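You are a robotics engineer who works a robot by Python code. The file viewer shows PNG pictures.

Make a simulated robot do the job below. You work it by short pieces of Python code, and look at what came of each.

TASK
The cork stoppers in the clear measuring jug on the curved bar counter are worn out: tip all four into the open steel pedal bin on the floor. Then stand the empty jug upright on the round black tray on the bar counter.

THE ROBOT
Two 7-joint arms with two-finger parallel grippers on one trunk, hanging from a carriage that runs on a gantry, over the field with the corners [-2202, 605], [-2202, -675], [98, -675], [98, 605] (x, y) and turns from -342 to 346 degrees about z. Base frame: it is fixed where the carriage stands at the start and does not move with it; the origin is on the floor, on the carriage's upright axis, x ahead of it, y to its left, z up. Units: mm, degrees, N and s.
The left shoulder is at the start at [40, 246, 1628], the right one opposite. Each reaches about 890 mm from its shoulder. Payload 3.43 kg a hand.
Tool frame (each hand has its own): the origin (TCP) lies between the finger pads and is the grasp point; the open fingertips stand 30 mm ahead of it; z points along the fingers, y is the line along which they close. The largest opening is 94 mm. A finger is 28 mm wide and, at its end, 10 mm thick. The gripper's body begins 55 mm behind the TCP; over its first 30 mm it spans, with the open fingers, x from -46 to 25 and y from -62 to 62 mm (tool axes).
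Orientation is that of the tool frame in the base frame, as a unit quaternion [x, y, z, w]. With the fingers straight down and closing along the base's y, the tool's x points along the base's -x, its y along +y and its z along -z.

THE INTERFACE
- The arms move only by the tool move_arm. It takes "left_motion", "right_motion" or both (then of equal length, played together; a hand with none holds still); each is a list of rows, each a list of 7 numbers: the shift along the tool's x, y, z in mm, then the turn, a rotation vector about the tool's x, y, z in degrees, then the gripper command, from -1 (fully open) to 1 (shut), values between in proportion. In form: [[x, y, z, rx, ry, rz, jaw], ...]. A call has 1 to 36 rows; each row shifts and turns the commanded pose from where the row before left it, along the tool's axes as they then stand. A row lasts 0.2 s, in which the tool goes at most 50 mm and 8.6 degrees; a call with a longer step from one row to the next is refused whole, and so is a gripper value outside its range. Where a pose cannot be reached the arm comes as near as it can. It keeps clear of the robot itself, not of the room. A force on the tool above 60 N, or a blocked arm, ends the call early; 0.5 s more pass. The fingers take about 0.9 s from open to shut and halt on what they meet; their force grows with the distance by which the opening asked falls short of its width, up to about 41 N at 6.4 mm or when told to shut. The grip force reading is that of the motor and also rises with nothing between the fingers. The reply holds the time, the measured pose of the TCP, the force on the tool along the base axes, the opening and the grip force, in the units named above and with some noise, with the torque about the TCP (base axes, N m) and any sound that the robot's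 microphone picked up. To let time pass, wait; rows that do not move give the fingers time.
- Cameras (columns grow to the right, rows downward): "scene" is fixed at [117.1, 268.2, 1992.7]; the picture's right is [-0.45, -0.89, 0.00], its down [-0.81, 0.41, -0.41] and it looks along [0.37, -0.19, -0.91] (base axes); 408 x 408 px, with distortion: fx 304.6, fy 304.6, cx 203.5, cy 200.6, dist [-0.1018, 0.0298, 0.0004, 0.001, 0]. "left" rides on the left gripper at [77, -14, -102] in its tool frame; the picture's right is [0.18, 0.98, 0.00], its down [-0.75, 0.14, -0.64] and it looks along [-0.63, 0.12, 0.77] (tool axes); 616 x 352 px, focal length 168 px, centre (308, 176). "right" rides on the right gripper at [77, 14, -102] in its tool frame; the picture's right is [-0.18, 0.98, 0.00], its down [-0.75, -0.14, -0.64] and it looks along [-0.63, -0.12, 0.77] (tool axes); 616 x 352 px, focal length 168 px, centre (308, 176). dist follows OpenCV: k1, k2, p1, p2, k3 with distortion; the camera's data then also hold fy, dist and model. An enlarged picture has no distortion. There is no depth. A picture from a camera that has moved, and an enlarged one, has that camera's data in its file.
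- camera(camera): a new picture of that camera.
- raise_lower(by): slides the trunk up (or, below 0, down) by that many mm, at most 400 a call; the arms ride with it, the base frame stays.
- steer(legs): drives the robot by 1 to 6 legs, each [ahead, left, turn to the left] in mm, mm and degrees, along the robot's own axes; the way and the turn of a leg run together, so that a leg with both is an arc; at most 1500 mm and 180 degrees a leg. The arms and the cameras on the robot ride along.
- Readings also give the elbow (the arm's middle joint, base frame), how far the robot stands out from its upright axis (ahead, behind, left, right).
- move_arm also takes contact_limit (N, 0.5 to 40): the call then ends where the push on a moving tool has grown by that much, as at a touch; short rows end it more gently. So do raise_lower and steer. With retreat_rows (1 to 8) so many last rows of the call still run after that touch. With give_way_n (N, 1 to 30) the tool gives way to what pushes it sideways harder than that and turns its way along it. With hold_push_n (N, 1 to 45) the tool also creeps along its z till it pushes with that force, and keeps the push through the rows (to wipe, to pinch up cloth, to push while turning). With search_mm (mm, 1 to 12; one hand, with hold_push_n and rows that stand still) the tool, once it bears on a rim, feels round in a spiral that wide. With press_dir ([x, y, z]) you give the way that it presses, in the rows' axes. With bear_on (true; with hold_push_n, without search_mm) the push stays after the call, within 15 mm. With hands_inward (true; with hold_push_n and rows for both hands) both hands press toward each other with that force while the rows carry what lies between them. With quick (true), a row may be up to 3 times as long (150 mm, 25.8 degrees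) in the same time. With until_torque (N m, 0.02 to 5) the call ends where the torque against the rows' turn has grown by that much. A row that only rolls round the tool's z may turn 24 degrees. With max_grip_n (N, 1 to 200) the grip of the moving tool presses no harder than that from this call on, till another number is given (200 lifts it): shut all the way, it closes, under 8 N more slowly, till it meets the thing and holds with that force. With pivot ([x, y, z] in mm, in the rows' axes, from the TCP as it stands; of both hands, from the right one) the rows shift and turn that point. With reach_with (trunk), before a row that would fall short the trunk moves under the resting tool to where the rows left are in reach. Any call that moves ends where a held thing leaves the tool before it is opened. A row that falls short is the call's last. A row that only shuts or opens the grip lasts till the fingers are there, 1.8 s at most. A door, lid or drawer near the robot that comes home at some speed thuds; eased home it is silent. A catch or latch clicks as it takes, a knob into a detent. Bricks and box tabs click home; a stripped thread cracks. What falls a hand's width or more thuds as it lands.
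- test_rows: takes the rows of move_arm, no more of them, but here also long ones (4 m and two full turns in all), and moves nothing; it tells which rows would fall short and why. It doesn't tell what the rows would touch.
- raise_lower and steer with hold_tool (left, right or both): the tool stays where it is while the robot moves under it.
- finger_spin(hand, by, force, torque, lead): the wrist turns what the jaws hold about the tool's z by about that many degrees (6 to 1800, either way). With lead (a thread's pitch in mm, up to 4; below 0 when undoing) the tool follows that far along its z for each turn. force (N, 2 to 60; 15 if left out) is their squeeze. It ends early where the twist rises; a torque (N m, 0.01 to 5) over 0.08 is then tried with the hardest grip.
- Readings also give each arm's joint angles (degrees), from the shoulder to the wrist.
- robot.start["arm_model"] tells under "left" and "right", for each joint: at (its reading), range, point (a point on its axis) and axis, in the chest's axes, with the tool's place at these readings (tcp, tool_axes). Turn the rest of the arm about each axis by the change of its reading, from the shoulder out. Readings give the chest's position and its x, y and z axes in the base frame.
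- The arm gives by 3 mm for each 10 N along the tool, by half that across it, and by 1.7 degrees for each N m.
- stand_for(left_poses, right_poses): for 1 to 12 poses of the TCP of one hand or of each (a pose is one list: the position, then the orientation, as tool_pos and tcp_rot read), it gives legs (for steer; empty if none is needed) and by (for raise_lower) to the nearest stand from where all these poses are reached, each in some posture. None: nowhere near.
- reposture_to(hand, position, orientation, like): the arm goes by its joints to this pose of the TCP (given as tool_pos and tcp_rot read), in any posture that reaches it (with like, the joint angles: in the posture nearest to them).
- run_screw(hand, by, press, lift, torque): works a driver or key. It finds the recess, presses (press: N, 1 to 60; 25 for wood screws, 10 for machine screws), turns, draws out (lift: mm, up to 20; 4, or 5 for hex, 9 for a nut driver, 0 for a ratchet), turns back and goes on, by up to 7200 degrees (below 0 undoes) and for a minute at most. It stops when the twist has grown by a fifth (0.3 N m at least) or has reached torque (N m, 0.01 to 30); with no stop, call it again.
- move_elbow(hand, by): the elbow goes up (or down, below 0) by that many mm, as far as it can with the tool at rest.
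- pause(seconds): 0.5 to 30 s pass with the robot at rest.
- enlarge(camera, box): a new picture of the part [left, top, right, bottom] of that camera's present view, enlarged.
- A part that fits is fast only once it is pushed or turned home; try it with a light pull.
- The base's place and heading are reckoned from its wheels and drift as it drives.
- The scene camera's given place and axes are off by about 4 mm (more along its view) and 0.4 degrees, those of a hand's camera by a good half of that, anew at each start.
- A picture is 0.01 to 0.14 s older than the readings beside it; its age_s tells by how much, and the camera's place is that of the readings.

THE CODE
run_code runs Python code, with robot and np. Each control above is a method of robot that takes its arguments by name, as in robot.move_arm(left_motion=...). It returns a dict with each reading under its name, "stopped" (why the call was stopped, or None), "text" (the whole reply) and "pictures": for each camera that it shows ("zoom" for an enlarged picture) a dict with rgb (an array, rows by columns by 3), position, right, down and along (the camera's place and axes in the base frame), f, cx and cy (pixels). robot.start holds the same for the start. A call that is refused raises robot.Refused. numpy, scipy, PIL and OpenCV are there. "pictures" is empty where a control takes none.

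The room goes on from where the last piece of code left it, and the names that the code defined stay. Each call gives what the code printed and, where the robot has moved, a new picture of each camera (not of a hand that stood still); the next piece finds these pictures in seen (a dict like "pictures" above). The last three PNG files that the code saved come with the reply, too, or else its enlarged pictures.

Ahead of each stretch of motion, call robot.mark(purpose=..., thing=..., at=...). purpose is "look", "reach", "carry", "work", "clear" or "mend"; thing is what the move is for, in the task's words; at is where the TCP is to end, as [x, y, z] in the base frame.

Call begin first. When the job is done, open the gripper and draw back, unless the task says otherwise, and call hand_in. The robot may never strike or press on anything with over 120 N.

Request:
begin()

```text
The code runs in /workdir/runs/start0.
clock: 0.0
left_tool_pos: [536.7, 284.6, 1169.6]
left_tcp_rot: [0.0, 1.0, 0.0, 0.0]
left_force: [-0.5, 0.0, -0.3]
left_torque: [0.0, 0.03, -0.01]
left_grip_width: 94.1
left_gripper_force: 0.1
left_joint angles: [18.5, 2.1, 2.1, 83.1, 6.3, -101.7, -8.8]
left_elbow: [177.6, 261.1, 1318.5]
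right_tool_pos: [619.6, -169.1, 1252.1]
right_tcp_rot: [0.0, 1.0, 0.0, 0.0]
right_force: [-0.1, 0.0, -0.4]
right_torque: [0.01, 0.03, 0.01]
right_grip_width: 93.9
right_gripper_force: 0.0
right_joint angles: [36.6, -5.5, -2.3, 68.7, -11.1, -105.8, 15.8]
right_elbow: [265.7, -211.7, 1378.2]
trunk travel left (down, up): [-781.0, 0.0]
robot x, y, heading: [-0.3, -2.4, 0.1]
stands out: [666.0, 94.0, 346.0, 309.0]
chest position: [-0.5, -1.6, 1628.5]
chest axes: [[1.0, 0.0, 0.0], [0.0, 1.0, 0.0], [0.0, 0.0, 1.0]]
at 0 s; pictures: scene, right, left
```

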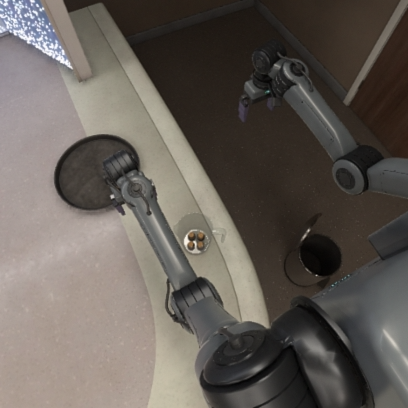

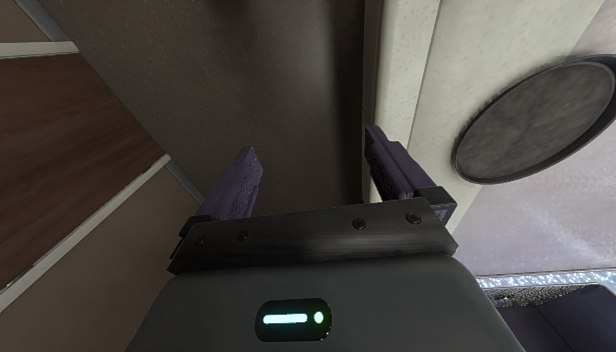

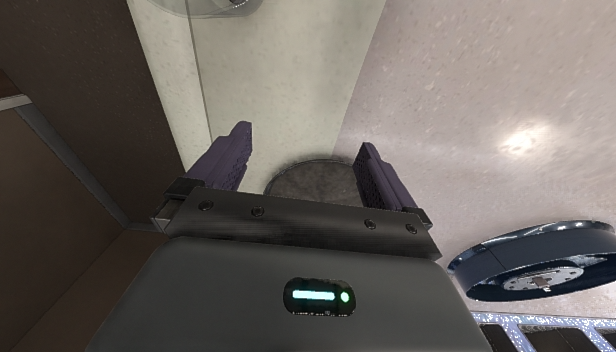

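```python
import json
print(robot.start.keys())
for k,v in robot.start.items():
    if k!='pictures': print(k, v if k!='text' else '')
for c,p in robot.start['pictures'].items():
    print(c, {k:(v if k!='rgb' else v.shape) for k,v in p.items()})
from PIL import Image
z1=robot.enlarge(camera='scene', box=[165,200,240,275])
z2=robot.enlarge(camera='scene', box=[270,200,360,300])
z3=robot.enlarge(camera='scene', box=[45,120,155,230])
for z in (z1,z2,z3):
    p=z['pictures']['zoom']; print({k:(v if k!='rgb' else v.shape) for k,v in p.items()})
```

```text
dict_keys(['stopped', 'text', 'clock', 'left_tool_pos', 'left_tcp_rot', 'left_force', 'left_torque', 'left_grip_width', 'left_gripper_force', 'left_joint angles', 'left_elbow', 'right_tool_pos', 'right_tcp_rot', 'right_force', 'right_torque', 'right_grip_width', 'right_gripper_force', 'right_joint angles', 'right_elbow', 'trunk travel left (down, up)', 'robot x, y, heading', 'stands out', 'chest position', 'chest axes', 'pictures', 'arm_model'])
stopped None
text 
clock 0.0
left_tool_pos [536.7, 284.6, 1169.6]
left_tcp_rot [0.0, 1.0, 0.0, 0.0]
left_force [-0.5, 0.0, -0.3]
left_torque [0.0, 0.03, -0.01]
left_grip_width 94.1
left_gripper_force 0.1
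left_joint angles [18.5, 2.1, 2.1, 83.1, 6.3, -101.7, -8.8]
left_elbow [177.6, 261.1, 1318.5]
right_tool_pos [619.6, -169.1, 1252.1]
right_tcp_rot [0.0, 1.0, 0.0, 0.0]
right_force [-0.1, 0.0, -0.4]
right_torque [0.01, 0.03, 0.01]
right_grip_width 93.9
right_gripper_force 0.0
right_joint angles [36.6, -5.5, -2.3, 68.7, -11.1, -105.8, 15.8]
right_elbow [265.7, -211.7, 1378.2]
trunk travel left (down, up) [-781.0, 0.0]
robot x, y, heading [-0.3, -2.4, 0.1]
stands out [666.0, 94.0, 346.0, 309.0]
chest position [-0.5, -1.6, 1628.5]
chest axes [[1.0, 0.0, 0.0], [0.0, 1.0, 0.0], [0.0, 0.0, 1.0]]
arm_model {'left': {'at': [18.54, 2.07, 2.11, 83.08, 6.32, -101.75, -8.85], 'range': [[-66.0, 170.0], [-23.0, 147.0], [-147.0, 147.0], [2.0, 144.0], [-84.0, 84.0], [-115.0, 115.0], [-172.0, 172.0]], 'point': [[40.0, 173.2, 0.0], [40.0, 246.2, 0.0], [72.3, 249.8, -96.3], [177.3, 259.6, -311.0], [460.5, 272.1, -284.3], [536.1, 283.9, -268.4], [536.1, 283.9, -323.4]], 'axis': [[0.0, -1.0, 0.0], [0.9481, 0.0, 0.3179], [-0.3177, -0.0361, 0.9475], [0.0464, -0.9987, -0.0225], [-0.2014, -0.0314, 0.979], [0.1539, -0.9881, 0.0], [-0.0002, 0.0, 1.0]], 'slides': [False, False, False, False, False, False, False], 'tcp': [536.1, 283.9, -458.4], 'tool_axes': [[-1.0, 0.0, -0.0002], [0.0, 1.0, 0.0], [0.0002, 0.0, -1.0]]}, 'right': {'at': [36.6, -5.45, -2.28, 68.66, -11.12, -105.79, 15.79], 'range': [[-66.0, 170.0], [-23.0, 147.0], [-147.0, 147.0], [2.0, 144.0], [-84.0, 84.0], [-115.0, 115.0], [-172.0, 172.0]], 'point': [[40.0, -173.2, 0.0], [40.0, -246.2, 0.0], [100.3, -236.5, -81.2], [266.1, -212.7, -252.0], [546.3, -190.2, -206.5], [618.7, -169.7, -185.3], [618.7, -169.7, -240.3]], 'axis': [[0.0, -1.0, 0.0], [-0.8028, 0.0, -0.5962], [0.5935, 0.095, -0.7992], [0.0886, -0.9947, -0.0525], [0.2618, 0.0741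, -0.9623], [0.2722, -0.9622, 0.0], [0.0, 0.0, -1.0]], 'slides': [False, False, False, False, False, False, False], 'tcp': [618.7, -169.7, -375.3], 'tool_axes': [[-1.0, -0.0001, 0.0], [-0.0001, 1.0, 0.0], [0.0, 0.0, -1.0]]}}
scene {'position': array([ 117.1,  268.2, 1992.7]), 'right': array([-0.4509, -0.8926,  0.    ]), 'down': array([-0.8129,  0.4107, -0.4129]), 'along': array([ 0.3685, -0.1862, -0.9108]), 'f': 304.6, 'cx': 203.5, 'cy': 200.6, 'fy': 304.6, 'dist': array([-0.1018,  0.0298,  0.0004,  0.001 ,  0.    ]), 'model': 'radial', 'age_s': 0.074, 'rgb': (408, 408, 3)}
right {'position': array([ 541.7, -154.7, 1353.3]), 'right': array([1.846e-01, 9.828e-01, 4.000e-04]), 'down': array([ 0.7536, -0.1417,  0.6418]), 'along': array([ 0.6309, -0.1182, -0.7668]), 'f': 168.3, 'cx': 308.0, 'cy': 176.0, 'age_s': 0.02, 'rgb': (352, 616, 3)}
left {'position': array([ 458.6,  269. , 1273.6]), 'right': array([-1.844e-01,  9.829e-01, -5.000e-04]), 'down': array([0.7532, 0.1417, 0.6423]), 'along': array([ 0.6313,  0.1182, -0.7664]), 'f': 168.3, 'cx': 308.0, 'cy': 176.0, 'age_s': 0.038, 'rgb': (352, 616, 3)}
{'position': array([ 117.1,  268.2, 1992.7]), 'right': array([-0.4509, -0.8926,  0.    ]), 'down': array([-0.8129,  0.4107, -0.4129]), 'along': array([ 0.3685, -0.1862, -0.9108]), 'f': 1645.1, 'cx': 209.4, 'cy': 3.2, 'age_s': 0.074, 'rgb': (408, 408, 3)}
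{'position': array([ 117.1,  268.2, 1992.7]), 'right': array([-0.4509, -0.8926,  0.    ]), 'down': array([-0.8129,  0.4107, -0.4129]), 'along': array([ 0.3685, -0.1862, -0.9108]), 'f': 1200.9, 'cx': -246.8, 'cy': 2.4, 'age_s': 0.074, 'rgb': (408, 408, 3)}
{'position': array([ 117.1,  268.2, 1992.7]), 'right': array([-0.4509, -0.8926,  0.    ]), 'down': array([-0.8129,  0.4107, -0.4129]), 'along': array([ 0.3685, -0.1862, -0.9108]), 'f': 1074.6, 'cx': 579.5, 'cy': 297.8, 'age_s': 0.074, 'rgb': (408, 408, 3)}
at 0 s; pictures: 002_zoom.png, 003_zoom.png, 004_zoom.png
```

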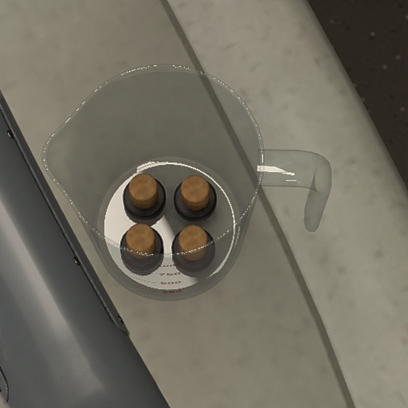

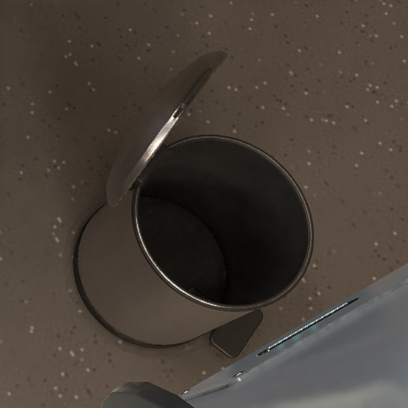

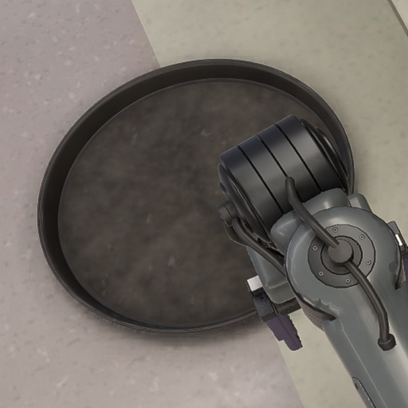

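```python
import cv2
from scipy.spatial.transform import Rotation as Rot
from scipy.optimize import least_squares
Z={}
Z['jug']=z1['pictures']['zoom'];Z['bin']=z2['pictures']['zoom'];Z['tray']=z3['pictures']['zoom']
S0=robot.start['pictures']
def ray(p,u,v):
    if 'dist' in p:
        K=np.array([[p['f'],0,p['cx']],[0,p['fy'],p['cy']],[0,0,1.]])
        x,y=cv2.undistortPoints(np.array([[[u,v]]],float),K,np.array(p['dist']))[0,0]
    else:
        x=(u-p['cx'])/p['f'];y=(v-p['cy'])/p['f']
    d=np.array(p['along'])+x*np.array(p['right'])+y*np.array(p['down'])
    return np.array(p['position'],float), d/np.linalg.norm(d)
def onz(p,u,v,z):
    o,d=ray(p,u,v); return o+d*(z-o[2])/d[2]
def proj(p,X):
    X=np.atleast_2d(X)-np.array(p['position'])
    z=X@np.array(p['along']);x=X@np.array(p['right'])/z;y=X@np.array(p['down'])/z
    if 'dist' in p:
        k1,k2,p1,p2,k3=p['dist'];r2=x*x+y*y
        f=1+k1*r2+k2*r2**2+k3*r2**3
        x,y=x*f+2*p1*x*y+p2*(r2+2*x*x), y*f+p1*(r2+2*y*y)+2*p2*x*y
    return np.stack([p['cx']+p['f']*x,p['cy']+p['f']*y],1)
def tri(*obs):
    A=np.zeros((3,3));b=np.zeros(3);rs=[]
    for p,u,v in obs:
        o,d=ray(p,u,v);M=np.eye(3)-np.outer(d,d);A+=M;b+=M@o;rs.append((o,M))
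    X=np.linalg.solve(A,b)
    return X,[round(float(np.linalg.norm(M@(X-o))),1) for o,M in rs]
np.set_printoptions(precision=1,suppress=True)
Z['rtray']=robot.enlarge(camera='right', box=[436,40,616,200])['pictures']['zoom']
Z['ljug']=robot.enlarge(camera='left', box=[130,0,290,90])['pictures']['zoom']
Z['ltray']=robot.enlarge(camera='left', box=[240,120,400,220])['pictures']['zoom']
for k in ('rtray','ljug','ltray'): print(k,Z[k]['rgb'].shape,Z[k]['f'],Z[k]['cx'],Z[k]['cy'])
```

```text
rtray (352, 616, 3) 370.3 -61.6 299.2
ljug (352, 616, 3) 648.1 685.3 677.6
ltray (352, 616, 3) 592.5 265.8 197.1
at 0 s; pictures: 005_zoom.png, 006_zoom.png, 007_zoom.png
```

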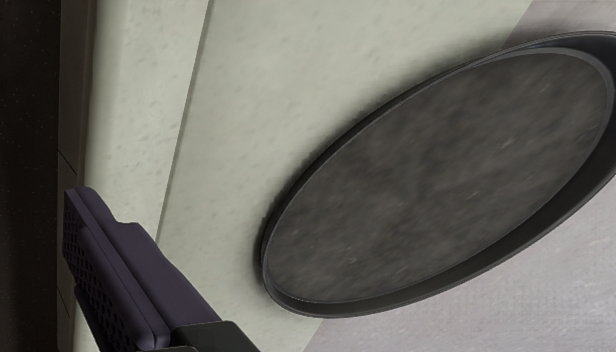

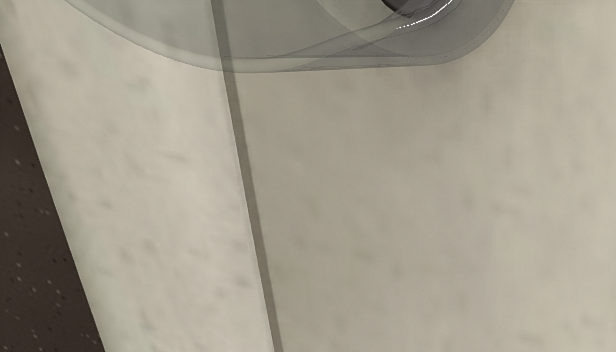

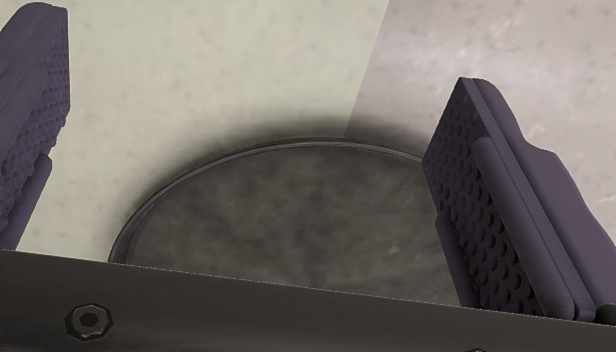

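```python
def save(p,name,s=2,grid=None,pts=None):
    im=cv2.resize(np.ascontiguousarray(p['rgb']),None,fx=s,fy=s,interpolation=cv2.INTER_CUBIC)
    if pts is not None:
        for P,col in pts:
            for u,v in proj(p,P):
                if abs(u)<5000 and abs(v)<5000: cv2.circle(im,(int((u+.5)*s),int((v+.5)*s)),1,col,-1)
    Image.fromarray(im).save(name)
def circ(c,r,n=120):
    t=np.linspace(0,2*np.pi,n,endpoint=False)
    return np.stack([c[0]+r*np.cos(t),c[1]+r*np.sin(t),np.full(n,c[2])],1)
tray_obs=[(Z['tray'],[(38,208),(48,165),(75,122),(120,85),(165,66),(210,59),(260,65),(305,87),(340,125),(354,165),(48,258),(80,298),(130,323),(180,329),(230,322)]),
 (Z['rtray'],[(262,268),(275,300),(320,317),(380,312),(450,288),(520,250),(580,205),(600,31),(540,39),(470,63),(400,100),(330,155),(280,216)]),
 (Z['ltray'],[(110,255),(140,204),(200,163),(270,142),(330,137),(390,146)])]
def res(x):
    r=[]
    for p,pts in tray_obs:
        C=proj(p,circ(x[:3],x[3],1500))
        for q in pts: r.append(np.min(np.linalg.norm(C-q,axis=1)))
    return r
print(onz(Z['tray'],195,195,1000))
s=least_squares(res,[650,380,1000,150],diff_step=1e-3);print(s.x,np.array(s.fun))
T=s.x
save(S0['scene'],'a.png',3,pts=[(circ(T[:3],T[3]),(255,0,0))])
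save(S0['left'],'b.png',2,pts=[(circ(T[:3],T[3]),(255,0,0))])
save(S0['right'],'c.png',2,pts=[(circ(T[:3],T[3]),(255,0,0))])
```

```text
[ 809.4  375.2 1000. ]
[846.1 375.2 951.5 174.5] [1.2 2.9 4.3 5.1 4.8 3.9 2.2 0.4 1.3 1.  2.2 5.5 7.1 7.1 5.5 4.2 4.6 2.4
 0.7 0.6 0.8 1.3 1.7 2.4 1.9 1.  1.9 3.3 6.6 0.4 4.8 7.3 9.5 8.9]
at 0 s; pictures: a.png, b.png, c.png
```

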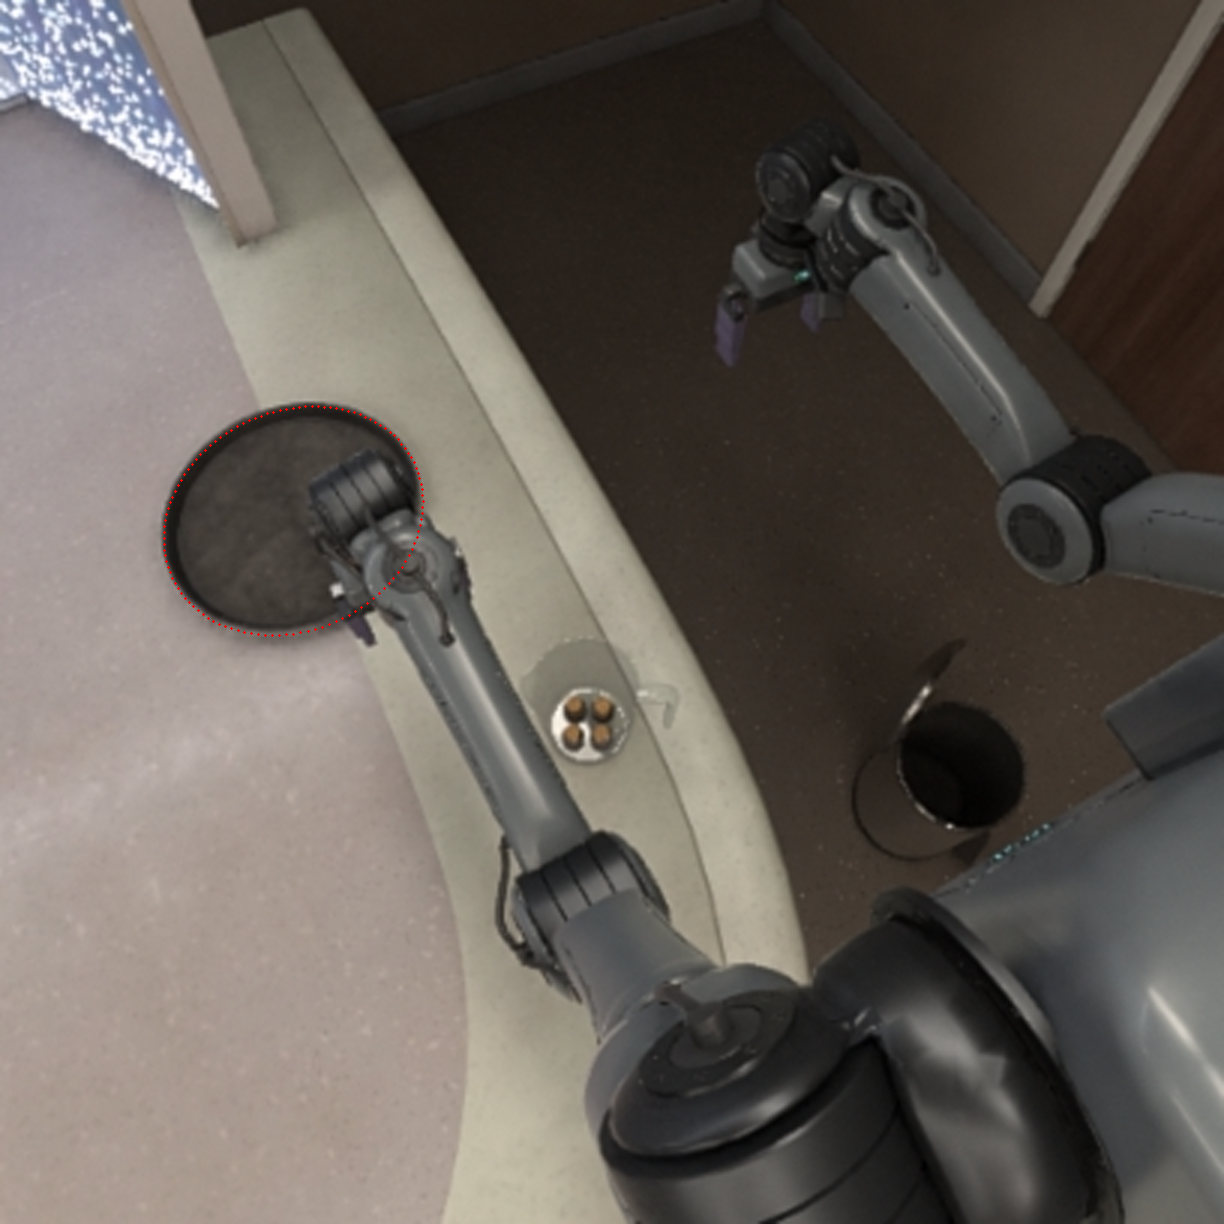

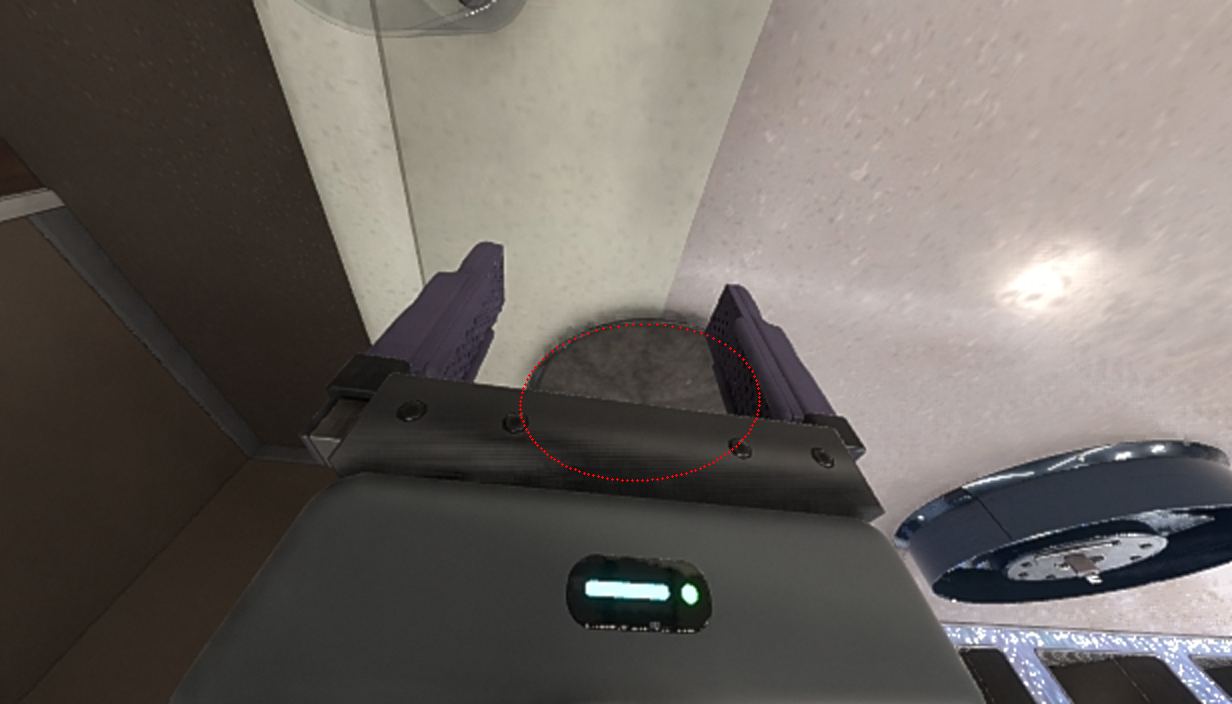

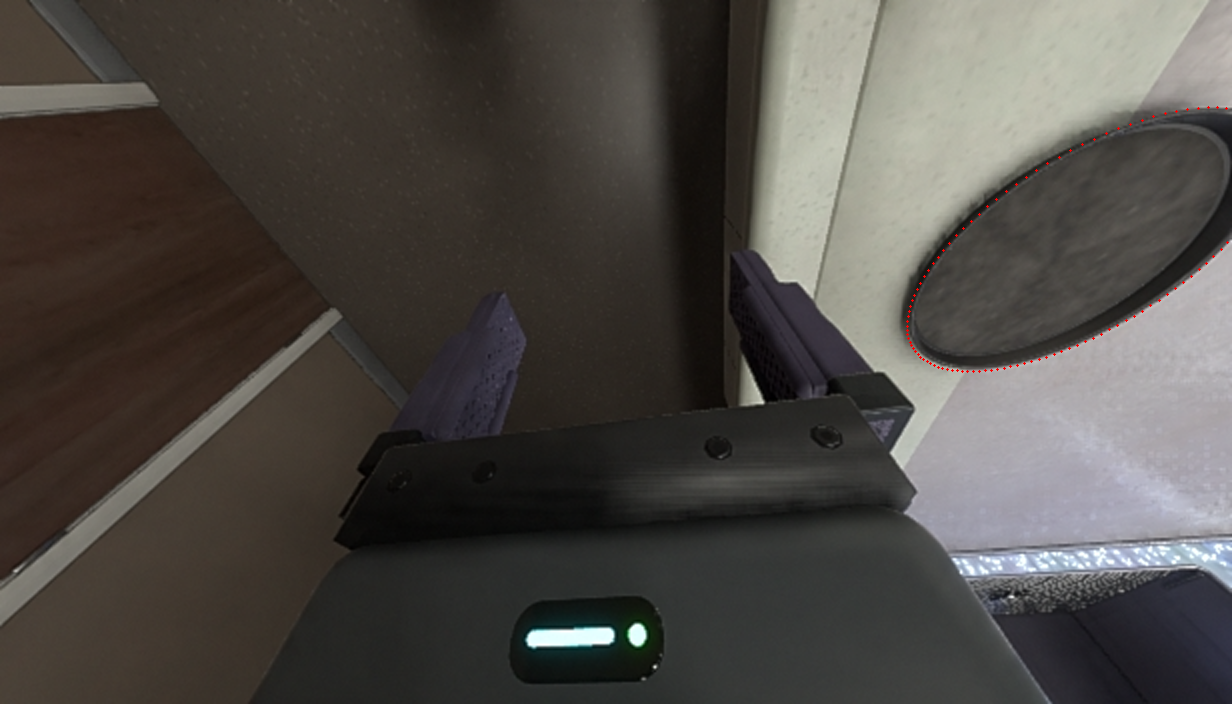

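```python
save(Z['tray'],'a.png',3,pts=[(circ(T[:3],T[3]),(255,0,0))])
save(Z['rtray'],'b.png',2,pts=[(circ(T[:3],T[3]),(255,0,0))])
save(Z['jug'],'c.png',3)
```

```text
at 0 s; pictures: a.png, b.png, c.png
```

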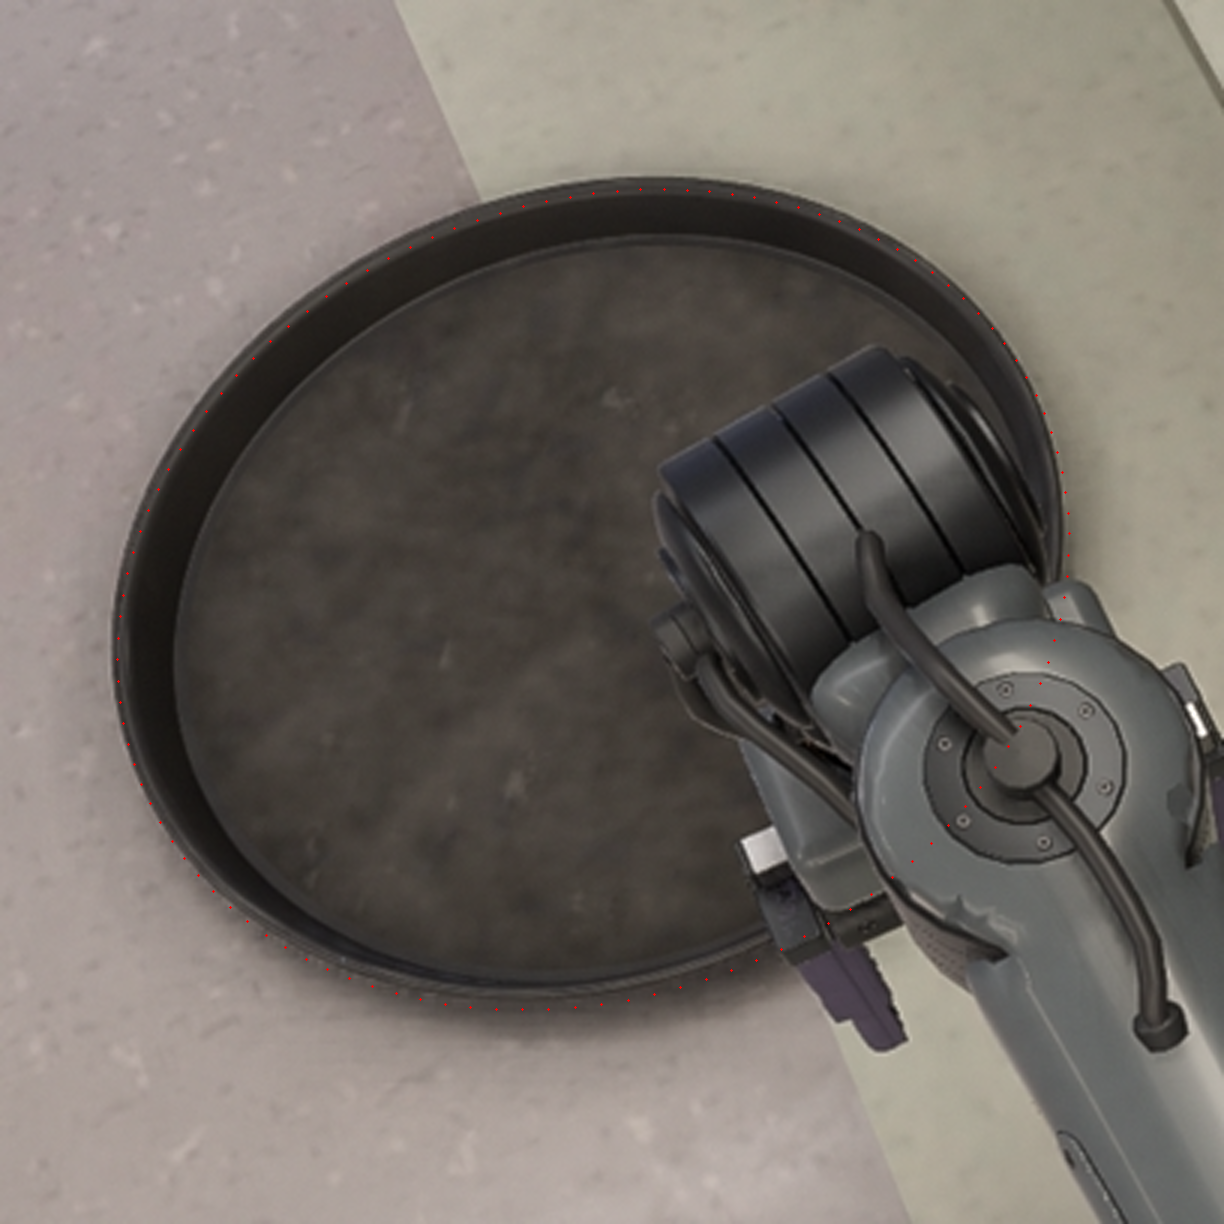

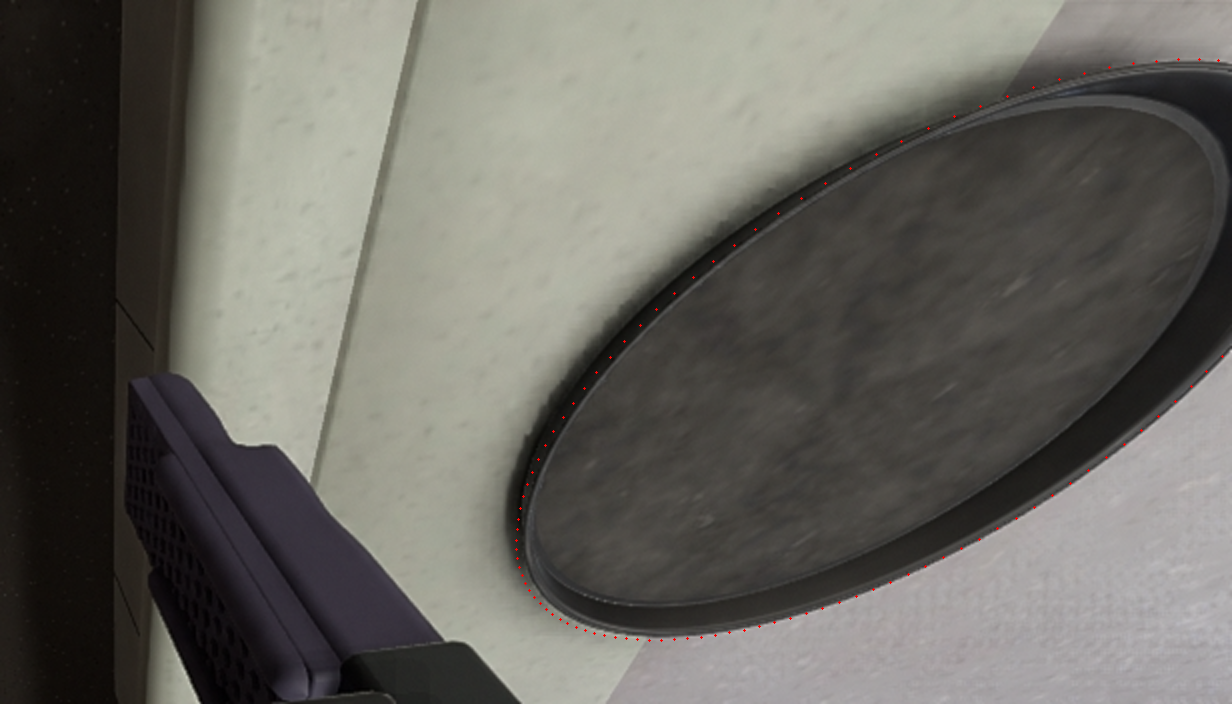

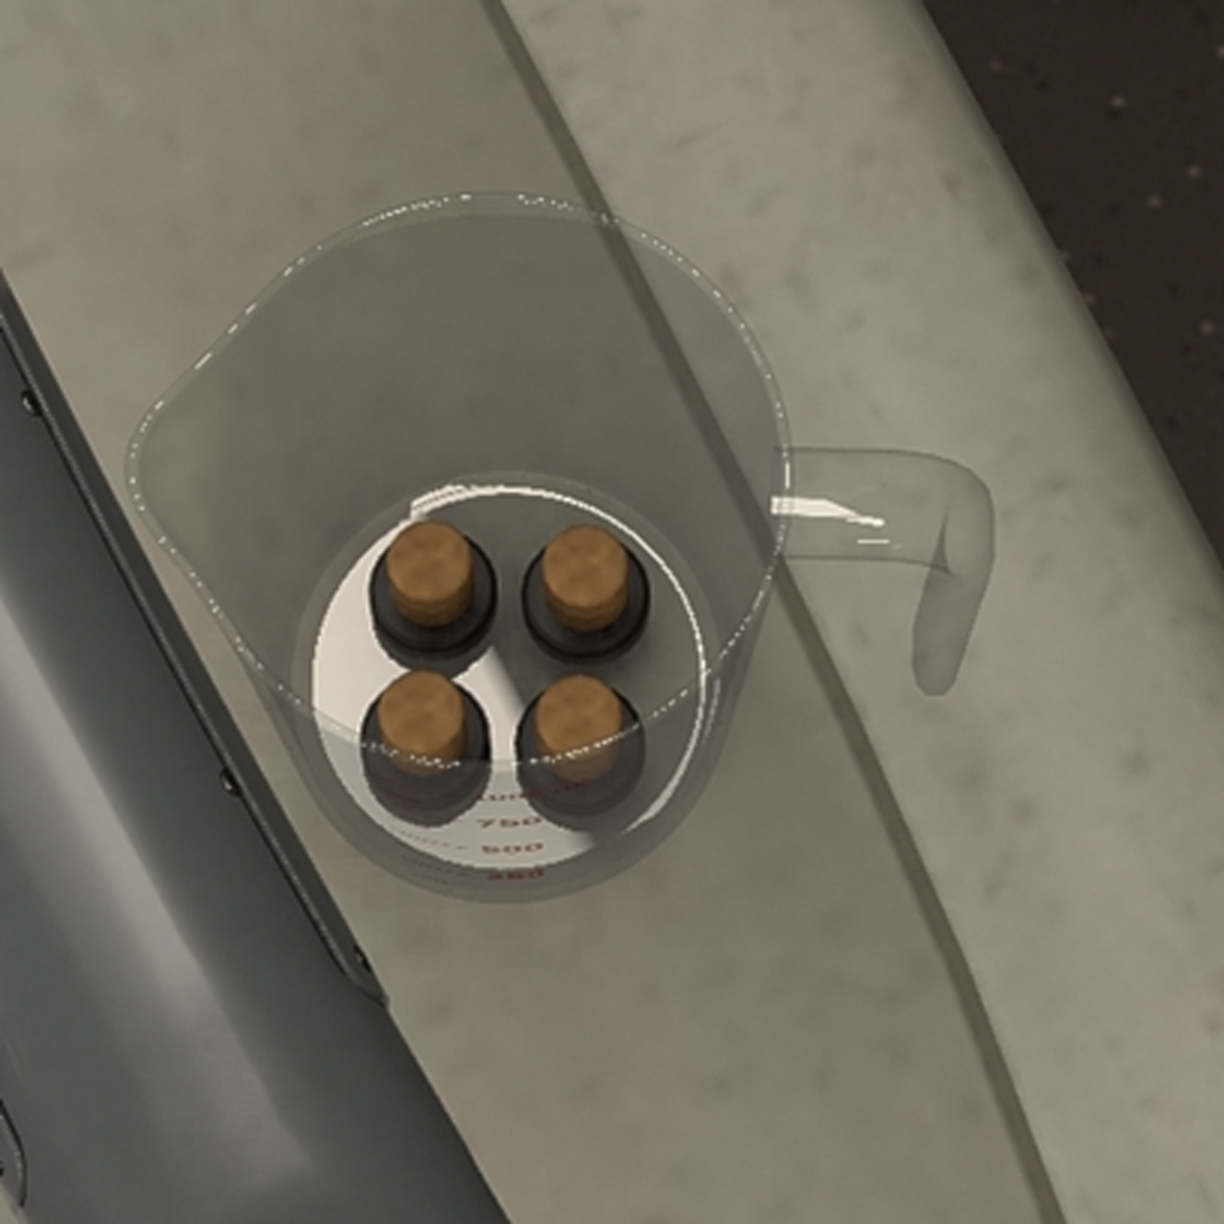

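```python
def zp(u,v,s): return ((u+.5)/s-.5,(v+.5)/s-.5)
# pink/green boundary & groove as lines seen from three cameras
for z in (900,920,940,960):
    print(z)
    print(' bound scene',[onz(Z['tray'],*zp(*q,3),z)[:2] for q in [(395,0),(480,200),(830,1030),(912,1220)]])
    print(' bound right',[onz(Z['rtray'],*zp(*q,2),z)[:2] for q in [(1063,0),(1010,85),(643,642),(608,700)]])
    print(' bound left',[onz(Z['ltray'],*q,z)[:2] for q in [(390,0),(345,135)]],onz(S0['left'],*zp(773,0,2),z)[:2])
    print(' groove scene',[onz(Z['jug'],*zp(*q,3),z)[:2] for q in [(490,0),(780,565),(935,900),(1050,1220)]],[onz(Z['tray'],*zp(*q,3),z)[:2] for q in [(1168,0),(1222,100)]])
    print(' groove right',[onz(Z['rtray'],*zp(*q,2),z)[:2] for q in [(424,0),(370,235),(316,480)]])
    print(' groove left',[onz(Z['ljug'],*q,z)[:2] for q in [(217,0),(245,176),(277,350)]])
save(Z['bin'],'a.png',3)
save(Z['ljug'],'b.png',2)
```

```text
900
 bound scene [array([1190.4,  367.2]), array([1074. ,  366.7]), array([660.4, 365.8]), array([578.4, 365. ])]
 bound right [array([653.5, 399. ]), array([687.7, 400.3]), array([1079.9,  398.5]), array([1153.3,  401. ])]
 bound left [array([589. , 374.6]), array([695.1, 374.2])] [395.5 379.8]
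 groove scene [array([577. ,  73.8]), array([417.8,  77.2]), array([332.3,  82.4]), array([258.4,  93.6])] [array([1042. ,   73.5]), array([983.1,  73.6])]
 groove right [array([597.3,  99.9]), array([702.3,  98.9]), array([864.5,  99. ])]
 groove left [array([452.6,  76.6]), array([510.,  74.]), array([584.2,  72.9])]
920
 bound scene [array([1170.7,  365.4]), array([1056.5,  364.9]), array([650.5, 364. ]), array([570. , 363.2])]
 bound right [array([648.6, 374.6]), array([681.3, 375.8]), array([1056.2,  374.1]), array([1126.4,  376.5])]
 bound left [array([582., 369.]), array([682.4, 368.5])] [398.8 373.9]
 groove scene [array([568.6,  77.3]), array([412.3,  80.7]), array([328.4,  85.8]), array([255.8,  96.8])] [array([1025.1,   77. ]), array([967.2,  77.1])]
 groove right [array([594.9,  88.6]), array([695.3,  87.7]), array([850.3,  87.8])]
 groove left [array([453. ,  86.9]), array([507.2,  84.5]), array([577.5,  83.4])]
940
 bound scene [array([1151.1,  363.5]), array([1039. ,  363.1]), array([640.5, 362.2]), array([561.5, 361.5])]
 bound right [array([643.7, 350.2]), array([674.9, 351.3]), array([1032.4,  349.7]), array([1099.4,  352. ])]
 bound left [array([575. , 363.3]), array([669.7, 362.9])] [402.2 367.9]
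 groove scene [array([560.2,  80.9]), array([406.8,  84.2]), array([324.5,  89.2]), array([253.2, 100. ])] [array([1008.1,   80.6]), array([951.4,  80.7])]
 groove right [array([592.4,  77.4]), array([688.2,  76.5]), array([836. ,  76.6])]
 groove left [array([453.3,  97.2]), array([504.5,  94.9]), array([570.8,  93.9])]
960
 bound scene [array([1131.4,  361.7]), array([1021.5,  361.3]), array([630.6, 360.4]), array([553.1, 359.7])]
 bound right [array([638.7, 325.7]), array([668.4, 326.8]), array([1008.7,  325.3]), array([1072.4,  327.4])]
 bound left [array([568. , 357.7]), array([657.1, 357.3])] [405.6 362. ]
 groove scene [array([551.7,  84.4]), array([401.3,  87.7]), array([320.5,  92.6]), array([250.6, 103.2])] [array([991.2,  84.2]), array([935.5,  84.2])]
 groove right [array([590. ,  66.2]), array([681.1,  65.3]), array([821.8,  65.4])]
 groove left [array([453.6, 107.5]), array([501.7, 105.3]), array([564. , 104.4])]
at 0 s; pictures: a.png, b.png
```

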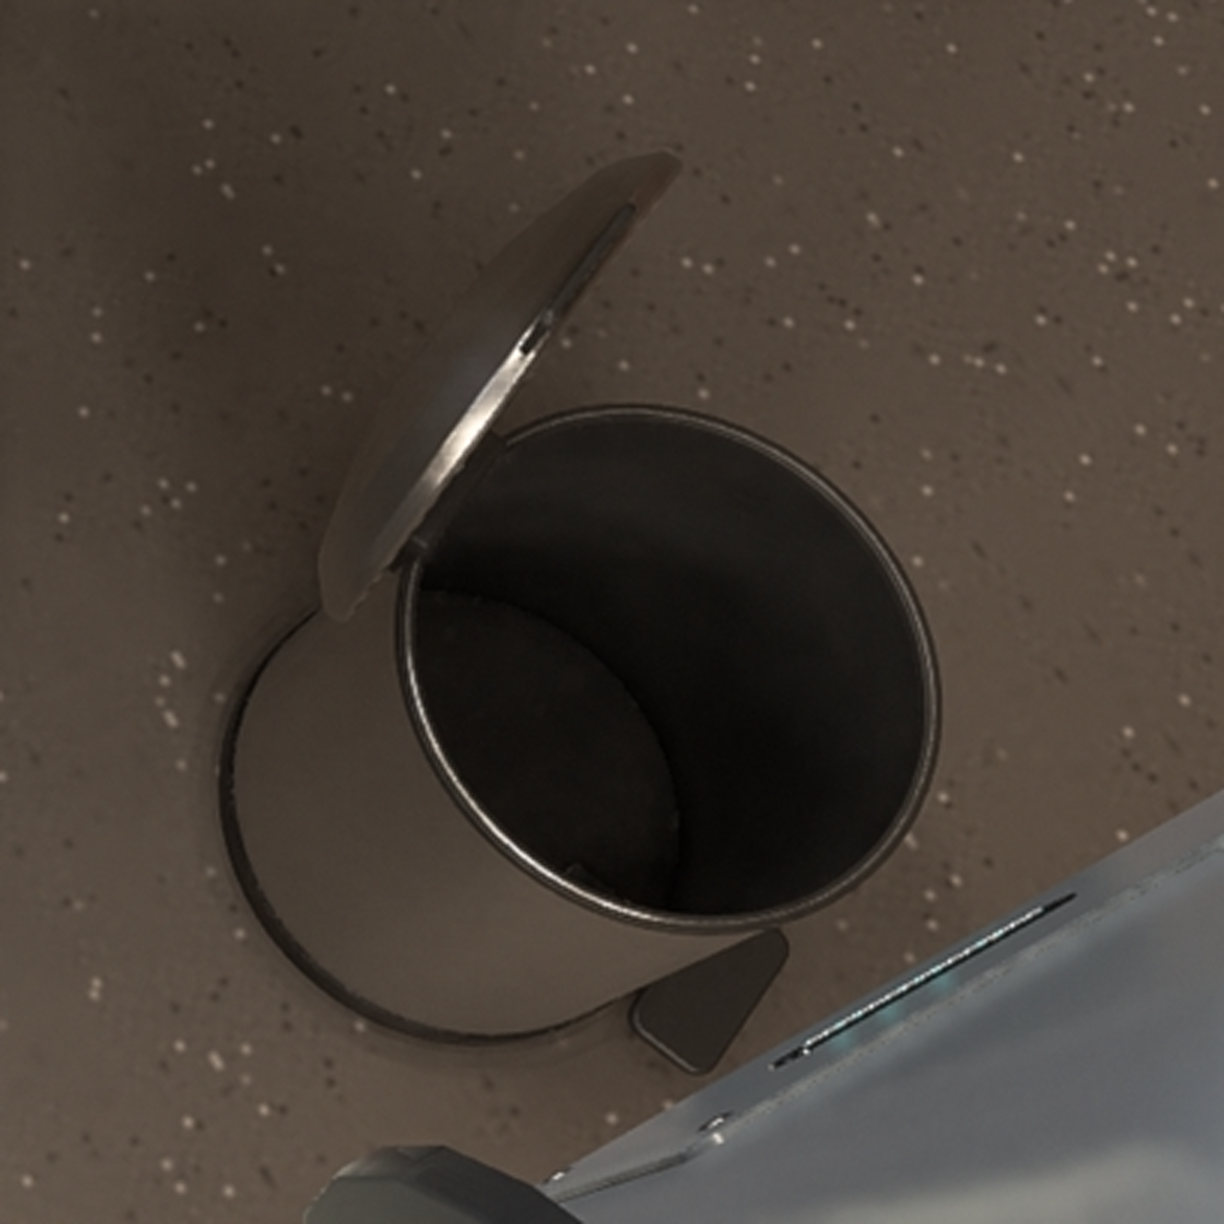

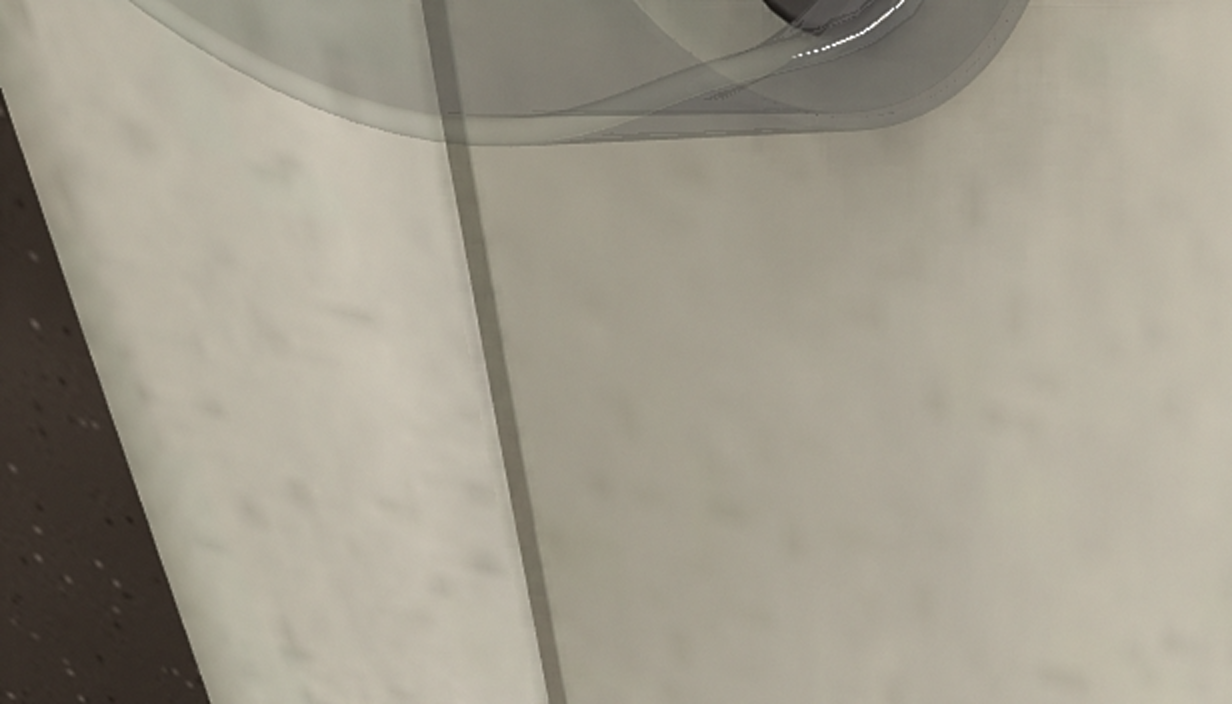

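```python
def fitc(p,pts,z):
    P=np.array([onz(p,*q,z)[:2] for q in pts])
    s=least_squares(lambda x:np.linalg.norm(P-x[:2],axis=1)-x[2],[*P.mean(0),50])
    return s.x,np.abs(s.fun).max()
H=925
jb=[zp(*q,3) for q in [(293,680),(320,585),(400,500),(505,470),(610,495),(690,570),(715,680)]]
print('jug base far arc',fitc(Z['jug'],jb,H+4))
jb2=[zp(*q,3) for q in [(320,795),(380,865),(440,893),(505,903),(580,888),(650,840),(700,770)]]
print('jug base near',fitc(Z['jug'],jb2,H+4),fitc(Z['jug'],jb+jb2,H+4))
jr=[zp(*q,3) for q in [(365,222),(440,197),(530,197),(620,222),(700,272),(755,350),(787,440),(783,540),(745,625),(690,690),(620,738),(540,762),(440,762),(360,740),(290,697)]]
for z in (1040,1050,1060,1070,1080,1090,1100): print(z,fitc(Z['jug'],jr,z), onz(Z['jug'],*zp(128,470,3),z), onz(Z['jug'],*zp(990,520,3),z))
lr=[zp(*q,2) for q in [(132,0),(200,48),(300,100),(400,135),(500,146)]]
for z in (1040,1050,1060,1070,1080,1090,1100):
    c,_=fitc(Z['jug'],jr,z)
    print(z,[round(np.linalg.norm(onz(Z['ljug'],*q,z)[:2]-c[:2])-c[2],1) for q in lr])
print([onz(Z['ljug'],*zp(*q,2),H+4) for q in [(880,126),(940,100),(990,55),(1028,0)]])
bb=[zp(*q,3) for q in [(318,608),(255,672),(222,750),(222,830),(255,915),(320,990),(400,1033),(480,1046),(560,1035)]]
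print('bin base',fitc(Z['bin'],bb,5))
br=[zp(*q,3) for q in [(510,435),(570,410),(640,405),(720,420),(800,460),(870,525),(920,605),(941,700),(930,790),(890,860),(820,910),(730,933),(630,922),(540,882),(470,820),(420,740),(396,650),(403,575)]]
for z in (250,280,300,320,350,380,400): print(z,fitc(Z['bin'],br,z))
print('edge',[onz(S0['scene'],*zp(*q,3),H-10)[:2] for q in [(310,10),(400,150),(500,320),(600,490),(700,665),(760,800),(795,910),(810,980)]])
print('wall',[onz(S0['scene'],*zp(*q,3),0)[:2] for q in [(390,135),(760,20),(1035,310),(1150,430),(1200,480)]])
print('post',[onz(S0['scene'],*zp(*q,3),H)[:2] for q in [(238,245),(277,228),(215,208),(30,100)]])
```

```text
jug base far arc (array([415.6, 148.1,  47. ]), np.float64(0.5250200012112956))
jug base near (array([410.2, 151.3,  46.3]), np.float64(0.4702881614396546)) (array([413.2, 149.6,  48.7]), np.float64(1.8833246650521716))
1040 (array([423.3, 145.5,  61.2]), np.float64(0.5560630506702751)) [ 457.   210.7 1040. ] [ 368.5   59.3 1040. ]
1050 (array([420.1, 146.8,  60.5]), np.float64(0.550226344247605)) [ 453.4  211.3 1050. ] [ 365.9   61.5 1050. ]
1060 (array([416.9, 148.1,  59.9]), np.float64(0.5443896369152128)) [ 449.8  211.9 1060. ] [ 363.3   63.7 1060. ]
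1070 (array([413.7, 149.4,  59.2]), np.float64(0.5385529309961754)) [ 446.3  212.5 1070. ] [ 360.6   65.9 1070. ]
1080 (array([410.4, 150.7,  58.6]), np.float64(0.5327162238796035)) [ 442.7  213.1 1080. ] [ 358.    68.1 1080. ]
1090 (array([407.2, 151.9,  58. ]), np.float64(0.5268795171951197)) [ 439.1  213.7 1090. ] [ 355.3   70.3 1090. ]
1100 (array([404. , 153.2,  57.3]), np.float64(0.5210428105515064)) [ 435.6  214.3 1100. ] [ 352.7   72.5 1100. ]
1040 [np.float64(-9.8), np.float64(-11.4), np.float64(-13.9), np.float64(-15.4), np.float64(-16.2)]
1050 [np.float64(-10.1), np.float64(-10.8), np.float64(-11.9), np.float64(-12.2), np.float64(-12.0)]
1060 [np.float64(-9.6), np.float64(-9.5), np.float64(-9.4), np.float64(-8.7), np.float64(-7.7)]
1070 [np.float64(-8.3), np.float64(-7.5), np.float64(-6.3), np.float64(-4.8), np.float64(-3.2)]
1080 [np.float64(-6.3), np.float64(-4.8), np.float64(-2.9), np.float64(-0.7), np.float64(1.4)]
1090 [np.float64(-3.6), np.float64(-1.6), np.float64(1.0), np.float64(3.7), np.float64(6.1)]
1100 [np.float64(-0.3), np.float64(2.0), np.float64(5.1), np.float64(8.2), np.float64(10.9)]
[array([455.2, 171.6, 929. ]), array([449.4, 183.1, 929. ]), array([441.4, 192.6, 929. ]), array([432.8, 199.5, 929. ])]
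bin base (array([ 193.5, -504. ,  127. ]), np.float64(1.5987334383802363))
250 (array([ 196.5, -545.6,  132. ]), np.float64(1.105331887609708))
280 (array([ 195.1, -531.6,  129.8]), np.float64(1.0863039674703998))
300 (array([ 194.2, -522.2,  128.2]), np.float64(1.0736186866114537))
320 (array([ 193.3, -512.9,  126.7]), np.float64(1.0609334059491005))
350 (array([ 192. , -498.9,  124.5]), np.float64(1.04190548632846))
380 (array([ 190.6, -484.9,  122.2]), np.float64(1.0228775654856292))
400 (array([ 189.7, -475.5,  120.7]), np.float64(1.0101922860994108))
edge [array([1971.3,    0.4]), array([1490.5,  -13.3]), array([1053.2,  -13.8]), array([712.2, -14.7]), array([426.3, -12.7]), array([244.4,   6.5]), array([116.5,  34.7]), array([43.6, 58.7])]
wall [array([2741.5, -248.8]), array([ 2728.4, -1644.7]), array([ 1202.8, -1657.4]), array([  723.9, -1681.8]), array([  538.1, -1699.2])]
post [array([1392.5,  304. ]), array([1398.1,  235.4]), array([1496.4,  315.6]), array([1962.7,  556.3])]
at 0 s; pictures: none, as the robot has not moved
```

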